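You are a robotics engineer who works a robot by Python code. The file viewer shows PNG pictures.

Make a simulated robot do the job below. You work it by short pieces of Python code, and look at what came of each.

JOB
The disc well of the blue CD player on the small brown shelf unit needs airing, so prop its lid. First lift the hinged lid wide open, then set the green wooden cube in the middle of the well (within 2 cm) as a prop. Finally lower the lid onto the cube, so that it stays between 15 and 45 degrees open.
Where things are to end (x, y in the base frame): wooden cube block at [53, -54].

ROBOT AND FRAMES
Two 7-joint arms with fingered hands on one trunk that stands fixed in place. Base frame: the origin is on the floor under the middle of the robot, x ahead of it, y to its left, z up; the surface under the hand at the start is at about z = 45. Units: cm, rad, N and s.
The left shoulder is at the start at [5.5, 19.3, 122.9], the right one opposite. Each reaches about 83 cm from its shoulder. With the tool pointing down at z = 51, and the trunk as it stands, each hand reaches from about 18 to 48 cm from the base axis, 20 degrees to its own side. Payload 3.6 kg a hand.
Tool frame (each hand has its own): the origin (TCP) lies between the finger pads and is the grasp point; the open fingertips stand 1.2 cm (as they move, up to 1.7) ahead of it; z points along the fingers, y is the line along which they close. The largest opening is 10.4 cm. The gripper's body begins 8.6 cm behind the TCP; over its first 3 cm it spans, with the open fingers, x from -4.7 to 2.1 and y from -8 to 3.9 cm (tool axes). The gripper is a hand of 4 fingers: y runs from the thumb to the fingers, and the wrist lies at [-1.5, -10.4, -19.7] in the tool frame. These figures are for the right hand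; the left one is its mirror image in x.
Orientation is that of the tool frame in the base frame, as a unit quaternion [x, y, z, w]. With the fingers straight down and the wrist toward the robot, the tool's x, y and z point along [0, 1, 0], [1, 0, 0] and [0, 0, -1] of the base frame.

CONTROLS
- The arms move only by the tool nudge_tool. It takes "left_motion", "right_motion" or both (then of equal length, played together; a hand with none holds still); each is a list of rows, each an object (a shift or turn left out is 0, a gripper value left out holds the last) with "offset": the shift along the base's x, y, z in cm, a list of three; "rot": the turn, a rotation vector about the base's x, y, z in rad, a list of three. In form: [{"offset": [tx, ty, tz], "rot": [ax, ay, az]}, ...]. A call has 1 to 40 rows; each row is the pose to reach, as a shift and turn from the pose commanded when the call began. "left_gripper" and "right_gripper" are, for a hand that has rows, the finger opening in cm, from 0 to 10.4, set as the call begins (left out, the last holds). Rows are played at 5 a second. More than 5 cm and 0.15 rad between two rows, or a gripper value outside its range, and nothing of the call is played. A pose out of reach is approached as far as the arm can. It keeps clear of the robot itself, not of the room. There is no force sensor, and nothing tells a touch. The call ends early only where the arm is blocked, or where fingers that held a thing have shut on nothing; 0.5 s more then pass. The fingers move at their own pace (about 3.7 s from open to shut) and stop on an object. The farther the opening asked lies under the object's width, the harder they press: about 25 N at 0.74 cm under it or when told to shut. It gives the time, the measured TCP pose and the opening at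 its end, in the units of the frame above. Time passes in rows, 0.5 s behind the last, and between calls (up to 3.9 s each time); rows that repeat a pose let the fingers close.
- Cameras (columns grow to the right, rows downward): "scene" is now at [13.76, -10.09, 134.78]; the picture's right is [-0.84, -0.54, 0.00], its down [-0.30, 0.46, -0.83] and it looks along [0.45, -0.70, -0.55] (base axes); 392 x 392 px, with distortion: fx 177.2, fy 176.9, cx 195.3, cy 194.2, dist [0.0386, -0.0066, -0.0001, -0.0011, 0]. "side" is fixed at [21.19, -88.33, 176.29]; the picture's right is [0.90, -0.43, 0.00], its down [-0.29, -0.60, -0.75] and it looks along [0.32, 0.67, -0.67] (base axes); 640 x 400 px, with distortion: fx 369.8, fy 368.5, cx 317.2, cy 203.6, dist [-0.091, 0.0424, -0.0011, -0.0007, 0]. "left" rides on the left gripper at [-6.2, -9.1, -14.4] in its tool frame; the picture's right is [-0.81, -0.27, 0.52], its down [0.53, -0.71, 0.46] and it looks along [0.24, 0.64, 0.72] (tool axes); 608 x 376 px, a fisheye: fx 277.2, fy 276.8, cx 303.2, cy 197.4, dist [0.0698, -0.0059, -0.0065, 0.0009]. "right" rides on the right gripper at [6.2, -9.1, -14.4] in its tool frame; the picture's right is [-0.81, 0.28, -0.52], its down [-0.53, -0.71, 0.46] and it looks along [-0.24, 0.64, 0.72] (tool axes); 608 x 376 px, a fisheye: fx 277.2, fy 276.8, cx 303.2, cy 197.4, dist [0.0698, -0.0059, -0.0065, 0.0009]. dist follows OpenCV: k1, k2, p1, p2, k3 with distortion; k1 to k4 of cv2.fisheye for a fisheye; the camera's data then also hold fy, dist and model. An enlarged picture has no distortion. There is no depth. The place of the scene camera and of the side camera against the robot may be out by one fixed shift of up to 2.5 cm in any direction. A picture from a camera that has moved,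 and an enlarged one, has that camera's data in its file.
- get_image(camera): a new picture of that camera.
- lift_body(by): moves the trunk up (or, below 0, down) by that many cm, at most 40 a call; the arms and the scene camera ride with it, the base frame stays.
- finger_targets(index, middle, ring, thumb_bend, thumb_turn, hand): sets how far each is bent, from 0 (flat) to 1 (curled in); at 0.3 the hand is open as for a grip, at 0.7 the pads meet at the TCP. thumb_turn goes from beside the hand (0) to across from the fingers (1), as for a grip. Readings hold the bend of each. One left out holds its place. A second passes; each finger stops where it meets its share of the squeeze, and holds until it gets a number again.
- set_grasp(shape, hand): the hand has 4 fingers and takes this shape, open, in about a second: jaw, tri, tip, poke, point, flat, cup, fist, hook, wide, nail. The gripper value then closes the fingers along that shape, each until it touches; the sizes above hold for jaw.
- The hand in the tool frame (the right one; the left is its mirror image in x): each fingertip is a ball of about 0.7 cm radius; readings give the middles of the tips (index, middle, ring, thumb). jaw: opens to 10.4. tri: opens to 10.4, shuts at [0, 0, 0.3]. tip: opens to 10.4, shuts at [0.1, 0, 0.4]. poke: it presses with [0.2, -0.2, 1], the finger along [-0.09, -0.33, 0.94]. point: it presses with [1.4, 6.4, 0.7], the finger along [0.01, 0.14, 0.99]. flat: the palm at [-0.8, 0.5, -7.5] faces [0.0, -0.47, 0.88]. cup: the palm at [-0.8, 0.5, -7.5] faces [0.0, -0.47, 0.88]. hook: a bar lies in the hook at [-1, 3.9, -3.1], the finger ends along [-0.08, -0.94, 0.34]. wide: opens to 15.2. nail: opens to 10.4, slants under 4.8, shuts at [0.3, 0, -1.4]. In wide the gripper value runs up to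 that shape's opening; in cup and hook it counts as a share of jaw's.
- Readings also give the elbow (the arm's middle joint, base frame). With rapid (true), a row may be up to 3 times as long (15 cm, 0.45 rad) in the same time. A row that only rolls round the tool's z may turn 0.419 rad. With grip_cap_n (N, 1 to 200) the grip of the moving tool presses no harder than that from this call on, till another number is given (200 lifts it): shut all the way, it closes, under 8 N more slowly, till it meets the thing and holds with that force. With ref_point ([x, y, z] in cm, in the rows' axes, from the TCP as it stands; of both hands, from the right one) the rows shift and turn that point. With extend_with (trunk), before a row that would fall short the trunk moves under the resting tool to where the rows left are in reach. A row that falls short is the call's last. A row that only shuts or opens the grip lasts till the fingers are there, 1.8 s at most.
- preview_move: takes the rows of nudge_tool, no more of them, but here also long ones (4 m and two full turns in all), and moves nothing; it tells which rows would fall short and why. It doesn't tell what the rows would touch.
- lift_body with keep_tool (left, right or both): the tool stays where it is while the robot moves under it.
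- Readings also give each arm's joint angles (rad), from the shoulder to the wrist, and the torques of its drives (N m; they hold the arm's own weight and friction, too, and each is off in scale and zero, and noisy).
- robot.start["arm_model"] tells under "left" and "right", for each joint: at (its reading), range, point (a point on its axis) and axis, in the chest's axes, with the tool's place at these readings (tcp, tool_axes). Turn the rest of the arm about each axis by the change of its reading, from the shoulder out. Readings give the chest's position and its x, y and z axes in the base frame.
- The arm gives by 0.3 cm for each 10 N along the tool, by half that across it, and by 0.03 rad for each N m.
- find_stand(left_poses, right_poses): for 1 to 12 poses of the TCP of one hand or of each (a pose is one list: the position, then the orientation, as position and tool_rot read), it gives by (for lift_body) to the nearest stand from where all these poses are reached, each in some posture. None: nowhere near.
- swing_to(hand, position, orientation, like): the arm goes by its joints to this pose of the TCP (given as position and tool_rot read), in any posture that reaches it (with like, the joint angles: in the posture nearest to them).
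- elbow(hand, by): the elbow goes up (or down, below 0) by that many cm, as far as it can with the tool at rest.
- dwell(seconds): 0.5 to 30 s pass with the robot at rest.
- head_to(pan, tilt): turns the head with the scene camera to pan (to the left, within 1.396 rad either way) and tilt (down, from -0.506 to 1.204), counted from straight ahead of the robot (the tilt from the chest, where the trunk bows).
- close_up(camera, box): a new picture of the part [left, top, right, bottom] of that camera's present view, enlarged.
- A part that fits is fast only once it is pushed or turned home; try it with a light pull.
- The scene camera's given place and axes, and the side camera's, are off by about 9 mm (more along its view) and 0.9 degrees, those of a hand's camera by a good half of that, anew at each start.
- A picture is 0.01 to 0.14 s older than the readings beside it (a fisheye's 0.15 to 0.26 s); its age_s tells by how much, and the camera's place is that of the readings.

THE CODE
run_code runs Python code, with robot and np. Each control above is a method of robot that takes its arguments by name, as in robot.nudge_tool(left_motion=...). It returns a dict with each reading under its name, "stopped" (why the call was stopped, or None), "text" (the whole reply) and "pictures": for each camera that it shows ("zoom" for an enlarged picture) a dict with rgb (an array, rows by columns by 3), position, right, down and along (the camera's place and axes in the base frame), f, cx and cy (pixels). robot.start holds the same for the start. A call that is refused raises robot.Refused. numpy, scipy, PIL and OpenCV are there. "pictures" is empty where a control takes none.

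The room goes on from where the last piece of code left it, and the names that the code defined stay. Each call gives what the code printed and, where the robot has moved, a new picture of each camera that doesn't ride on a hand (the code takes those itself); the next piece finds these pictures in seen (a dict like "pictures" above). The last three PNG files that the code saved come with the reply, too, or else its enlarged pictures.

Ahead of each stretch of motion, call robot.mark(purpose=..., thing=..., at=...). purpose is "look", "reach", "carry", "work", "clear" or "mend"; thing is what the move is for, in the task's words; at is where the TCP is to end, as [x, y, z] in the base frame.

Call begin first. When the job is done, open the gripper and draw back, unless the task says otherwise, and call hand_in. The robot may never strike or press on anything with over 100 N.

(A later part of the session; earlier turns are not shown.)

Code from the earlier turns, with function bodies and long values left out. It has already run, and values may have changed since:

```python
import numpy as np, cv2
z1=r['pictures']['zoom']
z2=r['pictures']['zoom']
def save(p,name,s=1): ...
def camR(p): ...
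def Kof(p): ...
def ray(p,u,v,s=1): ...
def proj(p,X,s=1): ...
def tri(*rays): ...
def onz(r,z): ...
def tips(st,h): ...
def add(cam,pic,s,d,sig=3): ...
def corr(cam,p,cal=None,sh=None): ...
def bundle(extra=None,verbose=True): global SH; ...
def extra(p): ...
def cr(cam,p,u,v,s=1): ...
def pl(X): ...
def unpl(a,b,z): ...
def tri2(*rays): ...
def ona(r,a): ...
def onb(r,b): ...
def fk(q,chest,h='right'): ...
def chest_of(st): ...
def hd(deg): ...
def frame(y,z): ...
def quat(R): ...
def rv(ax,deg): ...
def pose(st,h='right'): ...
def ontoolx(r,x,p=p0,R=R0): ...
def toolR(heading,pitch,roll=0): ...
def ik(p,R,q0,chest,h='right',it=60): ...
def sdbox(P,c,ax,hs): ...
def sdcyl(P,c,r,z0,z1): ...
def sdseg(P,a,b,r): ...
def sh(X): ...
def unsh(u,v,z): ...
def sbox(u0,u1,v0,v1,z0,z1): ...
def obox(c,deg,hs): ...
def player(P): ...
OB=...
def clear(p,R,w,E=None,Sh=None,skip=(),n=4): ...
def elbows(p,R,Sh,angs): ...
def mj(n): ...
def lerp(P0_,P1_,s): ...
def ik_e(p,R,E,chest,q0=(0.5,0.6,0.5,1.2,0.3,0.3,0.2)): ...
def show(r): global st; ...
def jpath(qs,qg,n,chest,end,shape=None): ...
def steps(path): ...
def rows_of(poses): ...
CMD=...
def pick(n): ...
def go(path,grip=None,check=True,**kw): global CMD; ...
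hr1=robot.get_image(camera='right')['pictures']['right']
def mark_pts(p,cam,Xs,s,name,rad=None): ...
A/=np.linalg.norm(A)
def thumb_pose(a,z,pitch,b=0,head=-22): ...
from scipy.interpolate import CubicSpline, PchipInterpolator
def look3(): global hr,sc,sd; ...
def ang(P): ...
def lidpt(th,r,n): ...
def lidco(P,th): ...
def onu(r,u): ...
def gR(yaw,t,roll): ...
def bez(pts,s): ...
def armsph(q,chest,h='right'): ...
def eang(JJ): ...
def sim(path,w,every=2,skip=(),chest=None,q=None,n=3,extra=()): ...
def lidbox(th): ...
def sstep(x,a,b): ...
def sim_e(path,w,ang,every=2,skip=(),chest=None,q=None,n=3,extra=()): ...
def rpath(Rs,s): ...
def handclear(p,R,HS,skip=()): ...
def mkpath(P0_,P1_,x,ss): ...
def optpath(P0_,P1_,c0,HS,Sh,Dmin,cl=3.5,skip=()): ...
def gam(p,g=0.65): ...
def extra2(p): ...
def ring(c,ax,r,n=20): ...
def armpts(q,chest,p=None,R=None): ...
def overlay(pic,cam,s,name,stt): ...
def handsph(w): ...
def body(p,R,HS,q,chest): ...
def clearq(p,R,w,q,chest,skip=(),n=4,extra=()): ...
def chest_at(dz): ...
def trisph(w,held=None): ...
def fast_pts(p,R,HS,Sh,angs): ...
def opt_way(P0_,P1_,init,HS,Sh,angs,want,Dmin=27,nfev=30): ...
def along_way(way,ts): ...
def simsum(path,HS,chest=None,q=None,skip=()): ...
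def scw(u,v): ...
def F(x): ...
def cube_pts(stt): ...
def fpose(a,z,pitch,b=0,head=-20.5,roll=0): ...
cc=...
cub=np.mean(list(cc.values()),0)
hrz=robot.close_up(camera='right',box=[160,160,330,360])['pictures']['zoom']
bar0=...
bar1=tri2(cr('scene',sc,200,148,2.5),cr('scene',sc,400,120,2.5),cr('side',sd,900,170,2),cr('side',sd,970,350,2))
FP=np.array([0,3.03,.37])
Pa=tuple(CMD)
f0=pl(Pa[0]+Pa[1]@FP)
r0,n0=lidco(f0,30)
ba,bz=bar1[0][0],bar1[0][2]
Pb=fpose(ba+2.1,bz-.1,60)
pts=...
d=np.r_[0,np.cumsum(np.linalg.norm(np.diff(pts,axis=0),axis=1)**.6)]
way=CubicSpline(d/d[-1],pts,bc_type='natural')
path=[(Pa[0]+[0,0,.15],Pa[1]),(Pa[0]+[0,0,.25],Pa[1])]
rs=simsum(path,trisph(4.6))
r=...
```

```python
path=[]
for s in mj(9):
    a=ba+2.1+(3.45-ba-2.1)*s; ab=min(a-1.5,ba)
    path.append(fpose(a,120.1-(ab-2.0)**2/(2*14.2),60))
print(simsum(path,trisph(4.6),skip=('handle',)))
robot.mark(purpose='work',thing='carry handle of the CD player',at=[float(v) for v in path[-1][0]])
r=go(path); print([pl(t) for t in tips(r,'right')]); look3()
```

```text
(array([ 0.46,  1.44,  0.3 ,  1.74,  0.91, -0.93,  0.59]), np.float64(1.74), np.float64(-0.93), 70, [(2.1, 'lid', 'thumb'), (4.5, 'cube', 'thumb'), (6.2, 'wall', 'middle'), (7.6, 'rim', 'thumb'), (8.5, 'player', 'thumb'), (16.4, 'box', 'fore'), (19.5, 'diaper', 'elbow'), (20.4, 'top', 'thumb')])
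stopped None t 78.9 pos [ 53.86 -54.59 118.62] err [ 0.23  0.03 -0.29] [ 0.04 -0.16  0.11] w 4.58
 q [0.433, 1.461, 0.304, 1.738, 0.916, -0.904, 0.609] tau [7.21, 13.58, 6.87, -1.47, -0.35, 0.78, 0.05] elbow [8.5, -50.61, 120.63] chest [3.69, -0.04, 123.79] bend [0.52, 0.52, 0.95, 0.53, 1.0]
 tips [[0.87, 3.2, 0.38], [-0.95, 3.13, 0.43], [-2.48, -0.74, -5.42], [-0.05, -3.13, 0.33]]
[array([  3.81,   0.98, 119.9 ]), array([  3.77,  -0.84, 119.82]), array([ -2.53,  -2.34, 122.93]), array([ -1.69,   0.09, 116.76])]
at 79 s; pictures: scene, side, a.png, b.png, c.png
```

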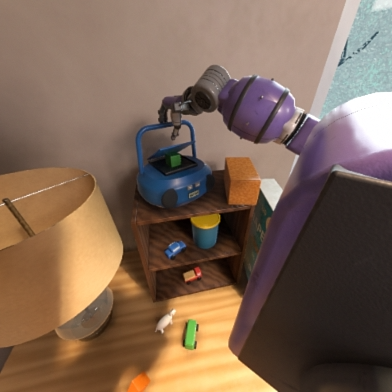

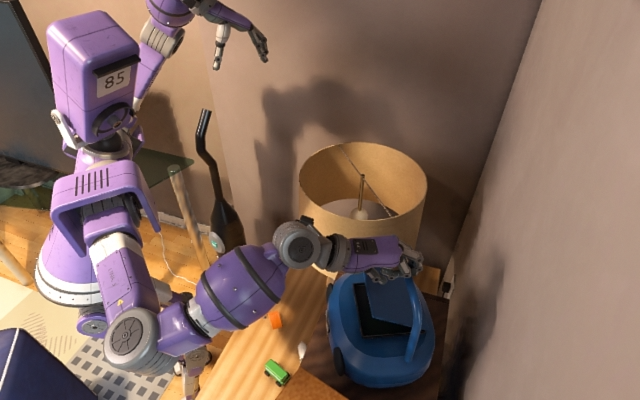

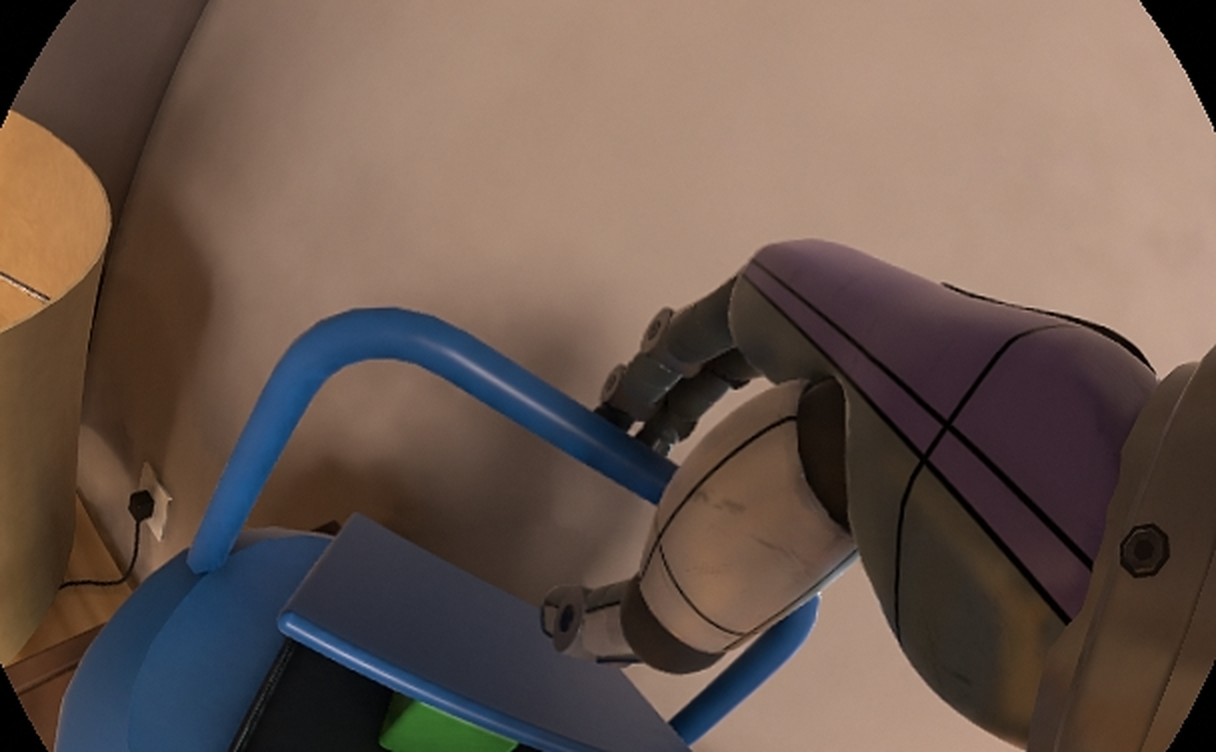

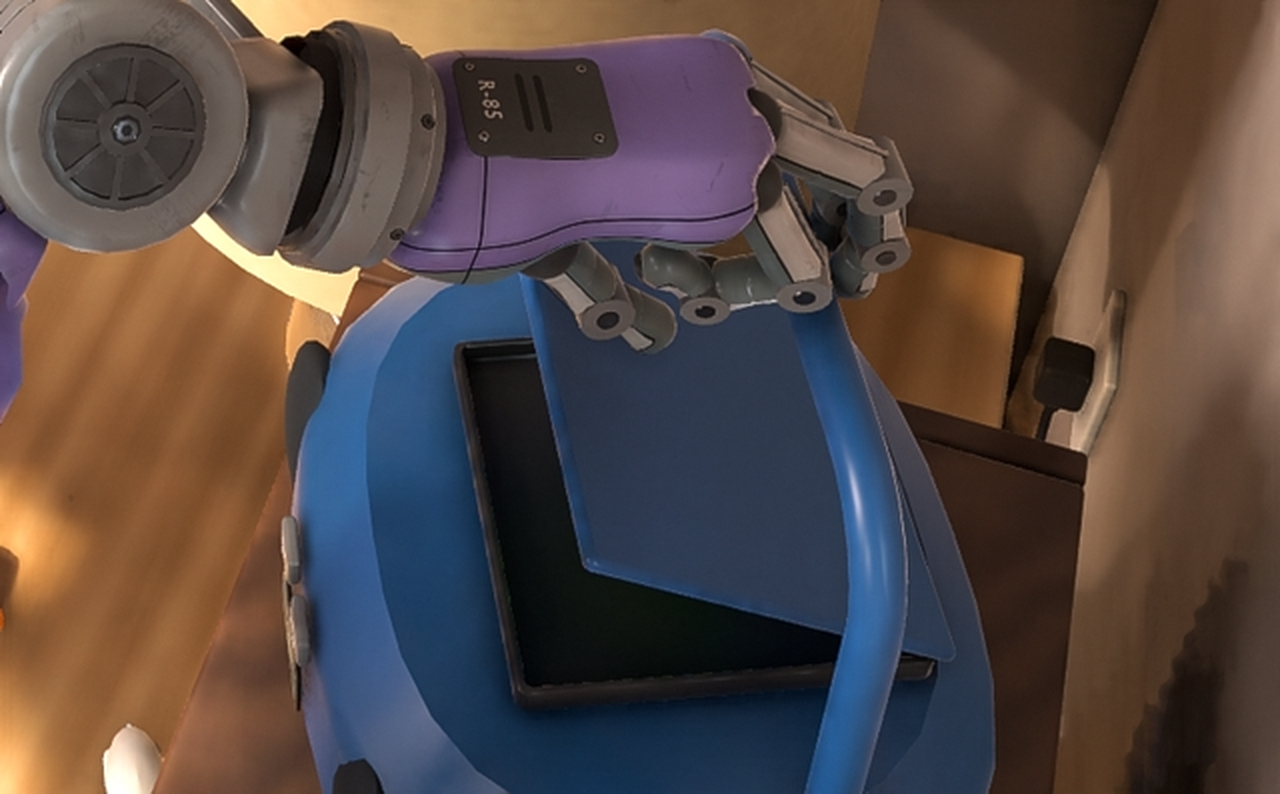

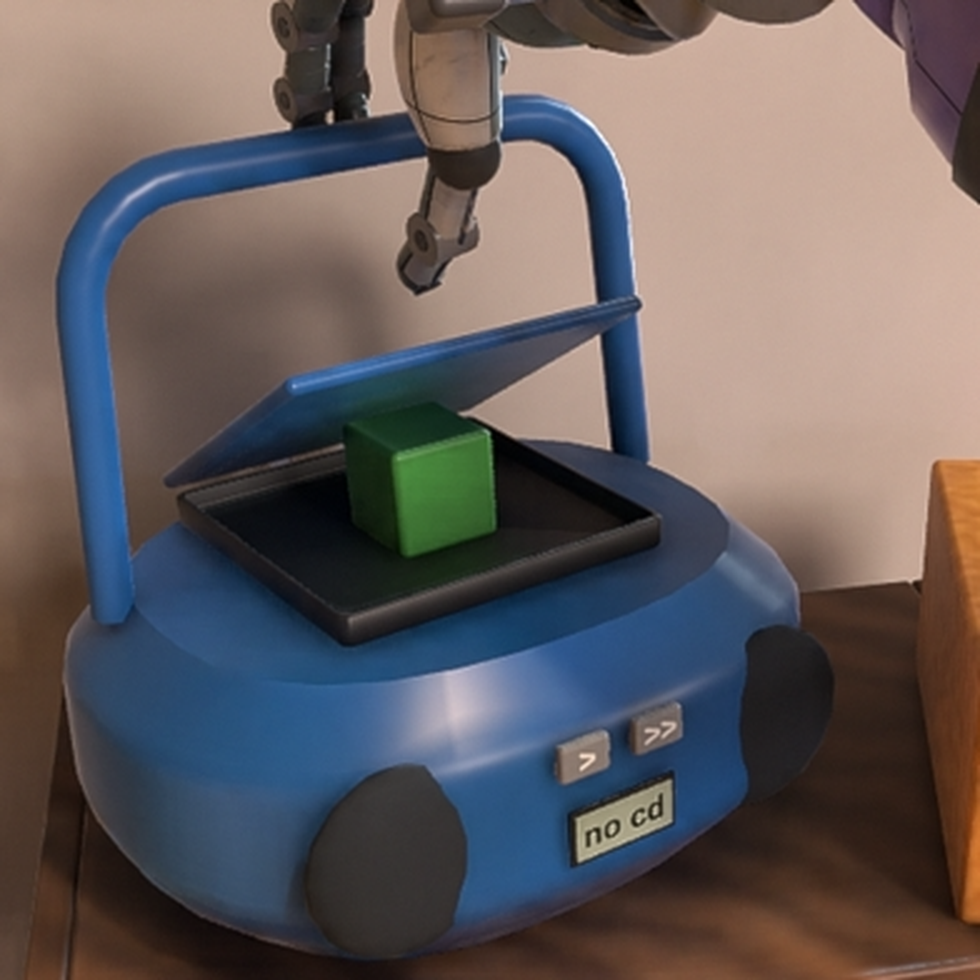

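```python
OB['handle']=lambda P: np.minimum.reduce([sdseg(P,unpl(2.0,-9,120.0),unpl(2.0,9,120.0),.8),sdseg(P,unpl(2.1,-11.1,106),unpl(2,-10,119),.85),sdseg(P,unpl(2.1,11.1,106),unpl(2,10,119),.85)])
Pa=tuple(CMD); pend=Pa[0]-12*A+[0,0,12]
path=[(bez([Pa[0],Pa[0]+1.3*A+[0,0,5],Pa[0]+[0,0,10],pend],s),Pa[1]) for s in mj(14)]
sim(path,trisph(7),every=1,n=2)
robot.mark(purpose='clear',thing='CD player',at=[float(v) for v in pend])
r=go(path,grip=10.4)
sd=robot.close_up(camera='side',box=[300,230,460,350])['pictures']['zoom']; save(sd,'b.png',2)
sc=robot.close_up(camera='scene',box=[130,110,230,210])['pictures']['zoom']; save(sc,'c.png',2.5)
zf_=robot.close_up(camera='scene',box=[125,110,275,260])['pictures']['zoom']; save(np.hstack([z1['rgb'],zf_['rgb']]),'a.png',1.8)
```

```text
0 [ 15.    14.15 119.12] [ 0.43  1.46  0.31  1.74  0.93 -0.92  0.6 ] 0.0 71 [(1.2, 'handle', 'index'), (1.3, 'lid', 'thumb')]
1 [ 15.12  14.09 119.74] [ 0.44  1.49  0.29  1.73  0.95 -0.9   0.61] 0.0 73 [(1.5, 'handle', 'middle'), (1.9, 'lid', 'thumb')]
2 [ 15.25  14.03 120.67] [ 0.45  1.54  0.27  1.71  0.98 -0.88  0.63] 0.0 75 [(2.1, 'handle', 'middle'), (2.8, 'lid', 'thumb')]
3 [ 15.31  14.   121.86] [ 0.45  1.6   0.26  1.7   1.02 -0.86  0.64] 0.0 78 [(2.7, 'handle', 'thumb'), (3.8, 'lid', 'thumb')]
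4 [ 15.2   14.05 123.2 ] [ 0.45  1.64  0.26  1.69  1.06 -0.86  0.64] 0.0 80 [(2.8, 'handle', 'thumb'), (5.0, 'lid', 'thumb')]
5 [ 14.8   14.24 124.63] [ 0.47  1.65  0.28  1.69  1.09 -0.89  0.62] 0.0 79 [(3.6, 'handle', 'thumb'), (6.1, 'lid', 'thumb')]
6 [ 14.03  14.6  126.03] [ 0.51  1.64  0.29  1.7   1.1  -0.95  0.6 ] 0.0 76 [(5.0, 'handle', 'thumb'), (7.3, 'lid', 'thumb')]
7 [ 12.85  15.14 127.33] [ 0.58  1.6   0.32  1.73  1.1  -1.04  0.56] 0.0 70 [(6.8, 'handle', 'thumb'), (8.5, 'lid', 'thumb')]
8 [ 11.29  15.87 128.47] [ 0.65  1.53  0.36  1.77  1.07 -1.16  0.52] 0.0 63 [(8.4, 'handle', 'index'), (9.8, 'lid', 'thumb')]
9 [  9.45  16.73 129.39] [ 0.69  1.45  0.44  1.83  1.05 -1.29  0.47] 0.0 54 [(9.8, 'handle', 'index'), (11.2, 'lid', 'thumb')]
10 [  7.53  17.62 130.08] [ 0.71  1.39  0.52  1.89  1.03 -1.41  0.45] 0.0 48 [(11.2, 'handle', 'index'), (12.6, 'lid', 'thumb')]
11 [  5.79  18.43 130.55] [ 0.72  1.35  0.59  1.94  1.03 -1.5   0.43] 0.0 43 [(12.5, 'handle', 'index'), (14.0, 'lid', 'thumb')]
12 [  4.54  19.01 130.82] [ 0.72  1.33  0.64  1.98  1.03 -1.56  0.42] 0.0 39 [(13.5, 'handle', 'index'), (15.0, 'lid', 'thumb')]
13 [  4.07  19.23 130.91] [ 0.72  1.32  0.66  1.99  1.03 -1.58  0.42] 0.0 38 [(13.9, 'handle', 'index'), (15.2, 'box', 'elbow')]
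stopped None t 82.0 pos [ 42.35 -50.43 130.92] err [-0.01  0.07  0.01] [-0.08 -0.31 -0.17] w 9.69
 q [0.712, 1.325, 0.661, 1.991, 1.026, -1.567, 0.422] tau [6.52, 11.82, 4.16, -1.8, -0.37, 0.86, 0.04] elbow [9.5, -50.01, 117.98] chest [3.66, -0.03, 123.79] bend [0.3, 0.3, 0.95, 0.34, 0.97]
 tips [[0.85, 5.89, 0.3], [-0.78, 5.95, 0.37], [-2.48, -0.74, -5.42], [-0.02, -5.88, 0.16]]
at 83 s; pictures: scene, side, b.png, c.png, a.png
```

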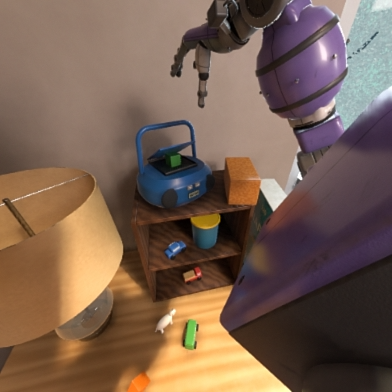

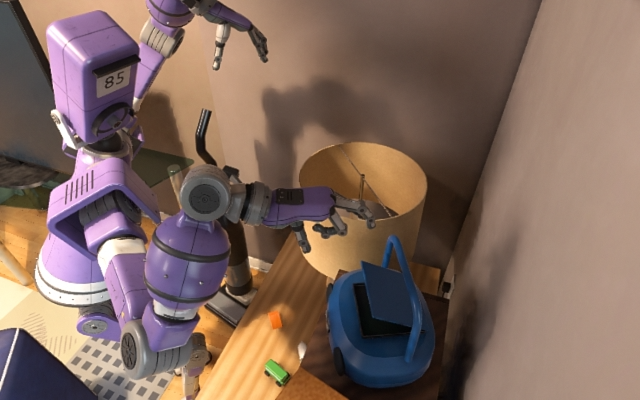

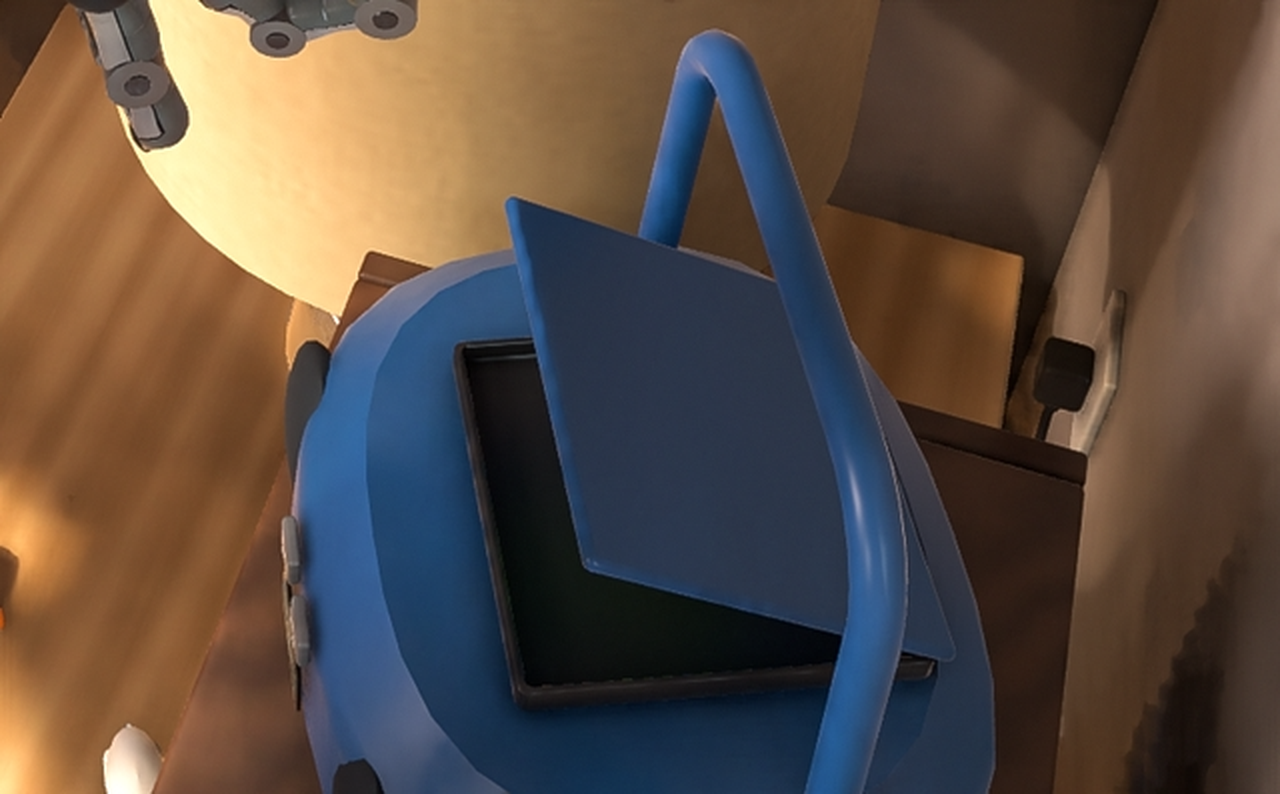

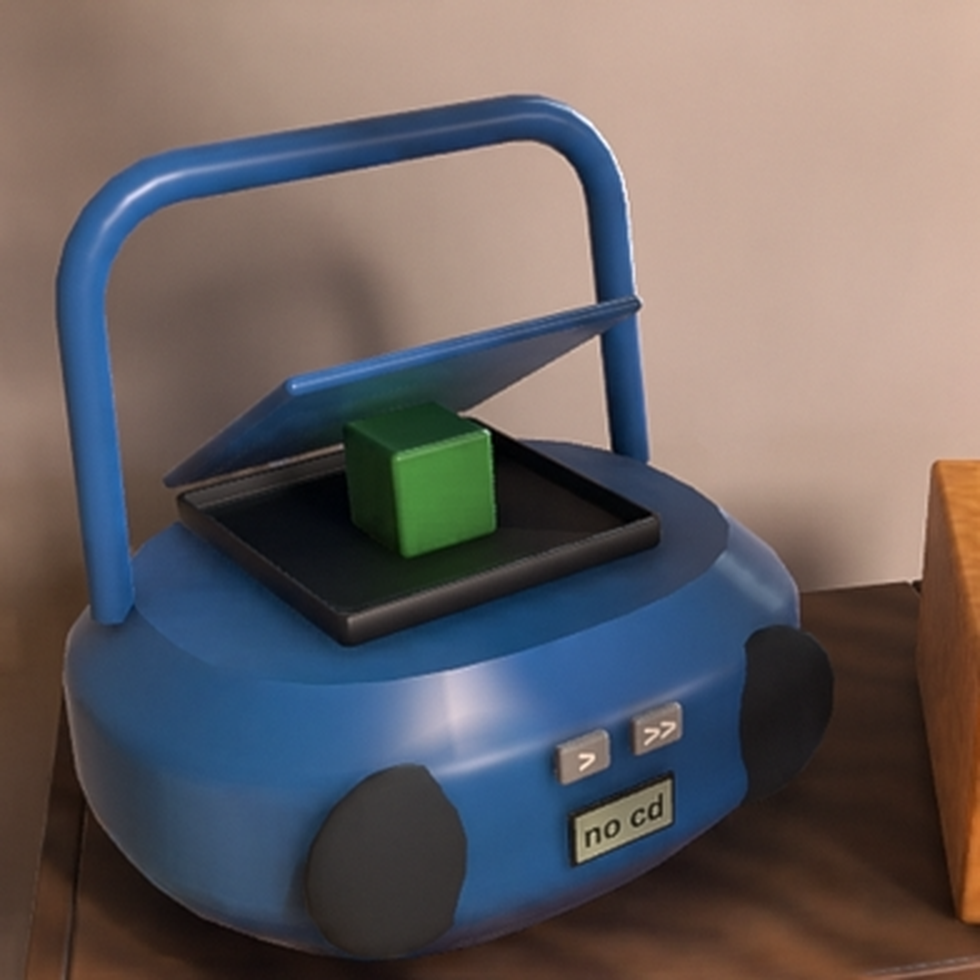

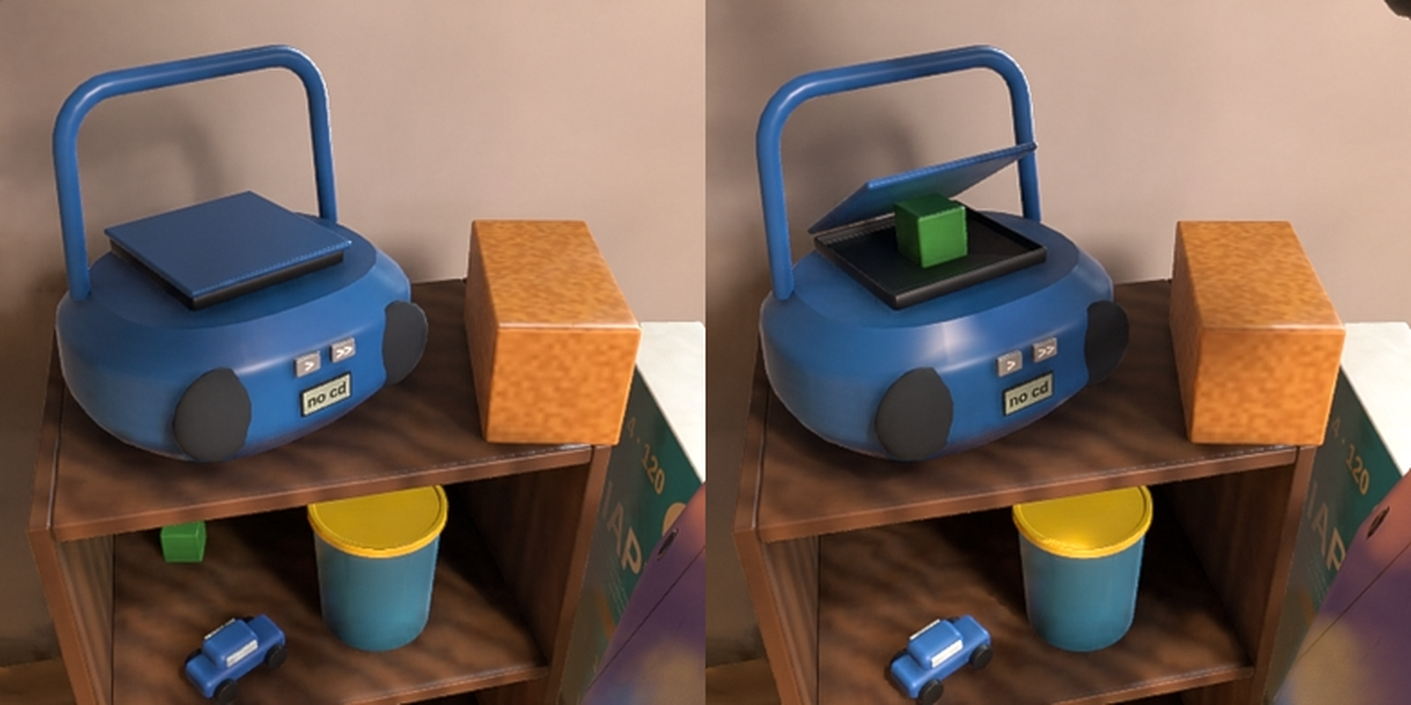

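Request:
hand_in()

```text
Handed in.
```

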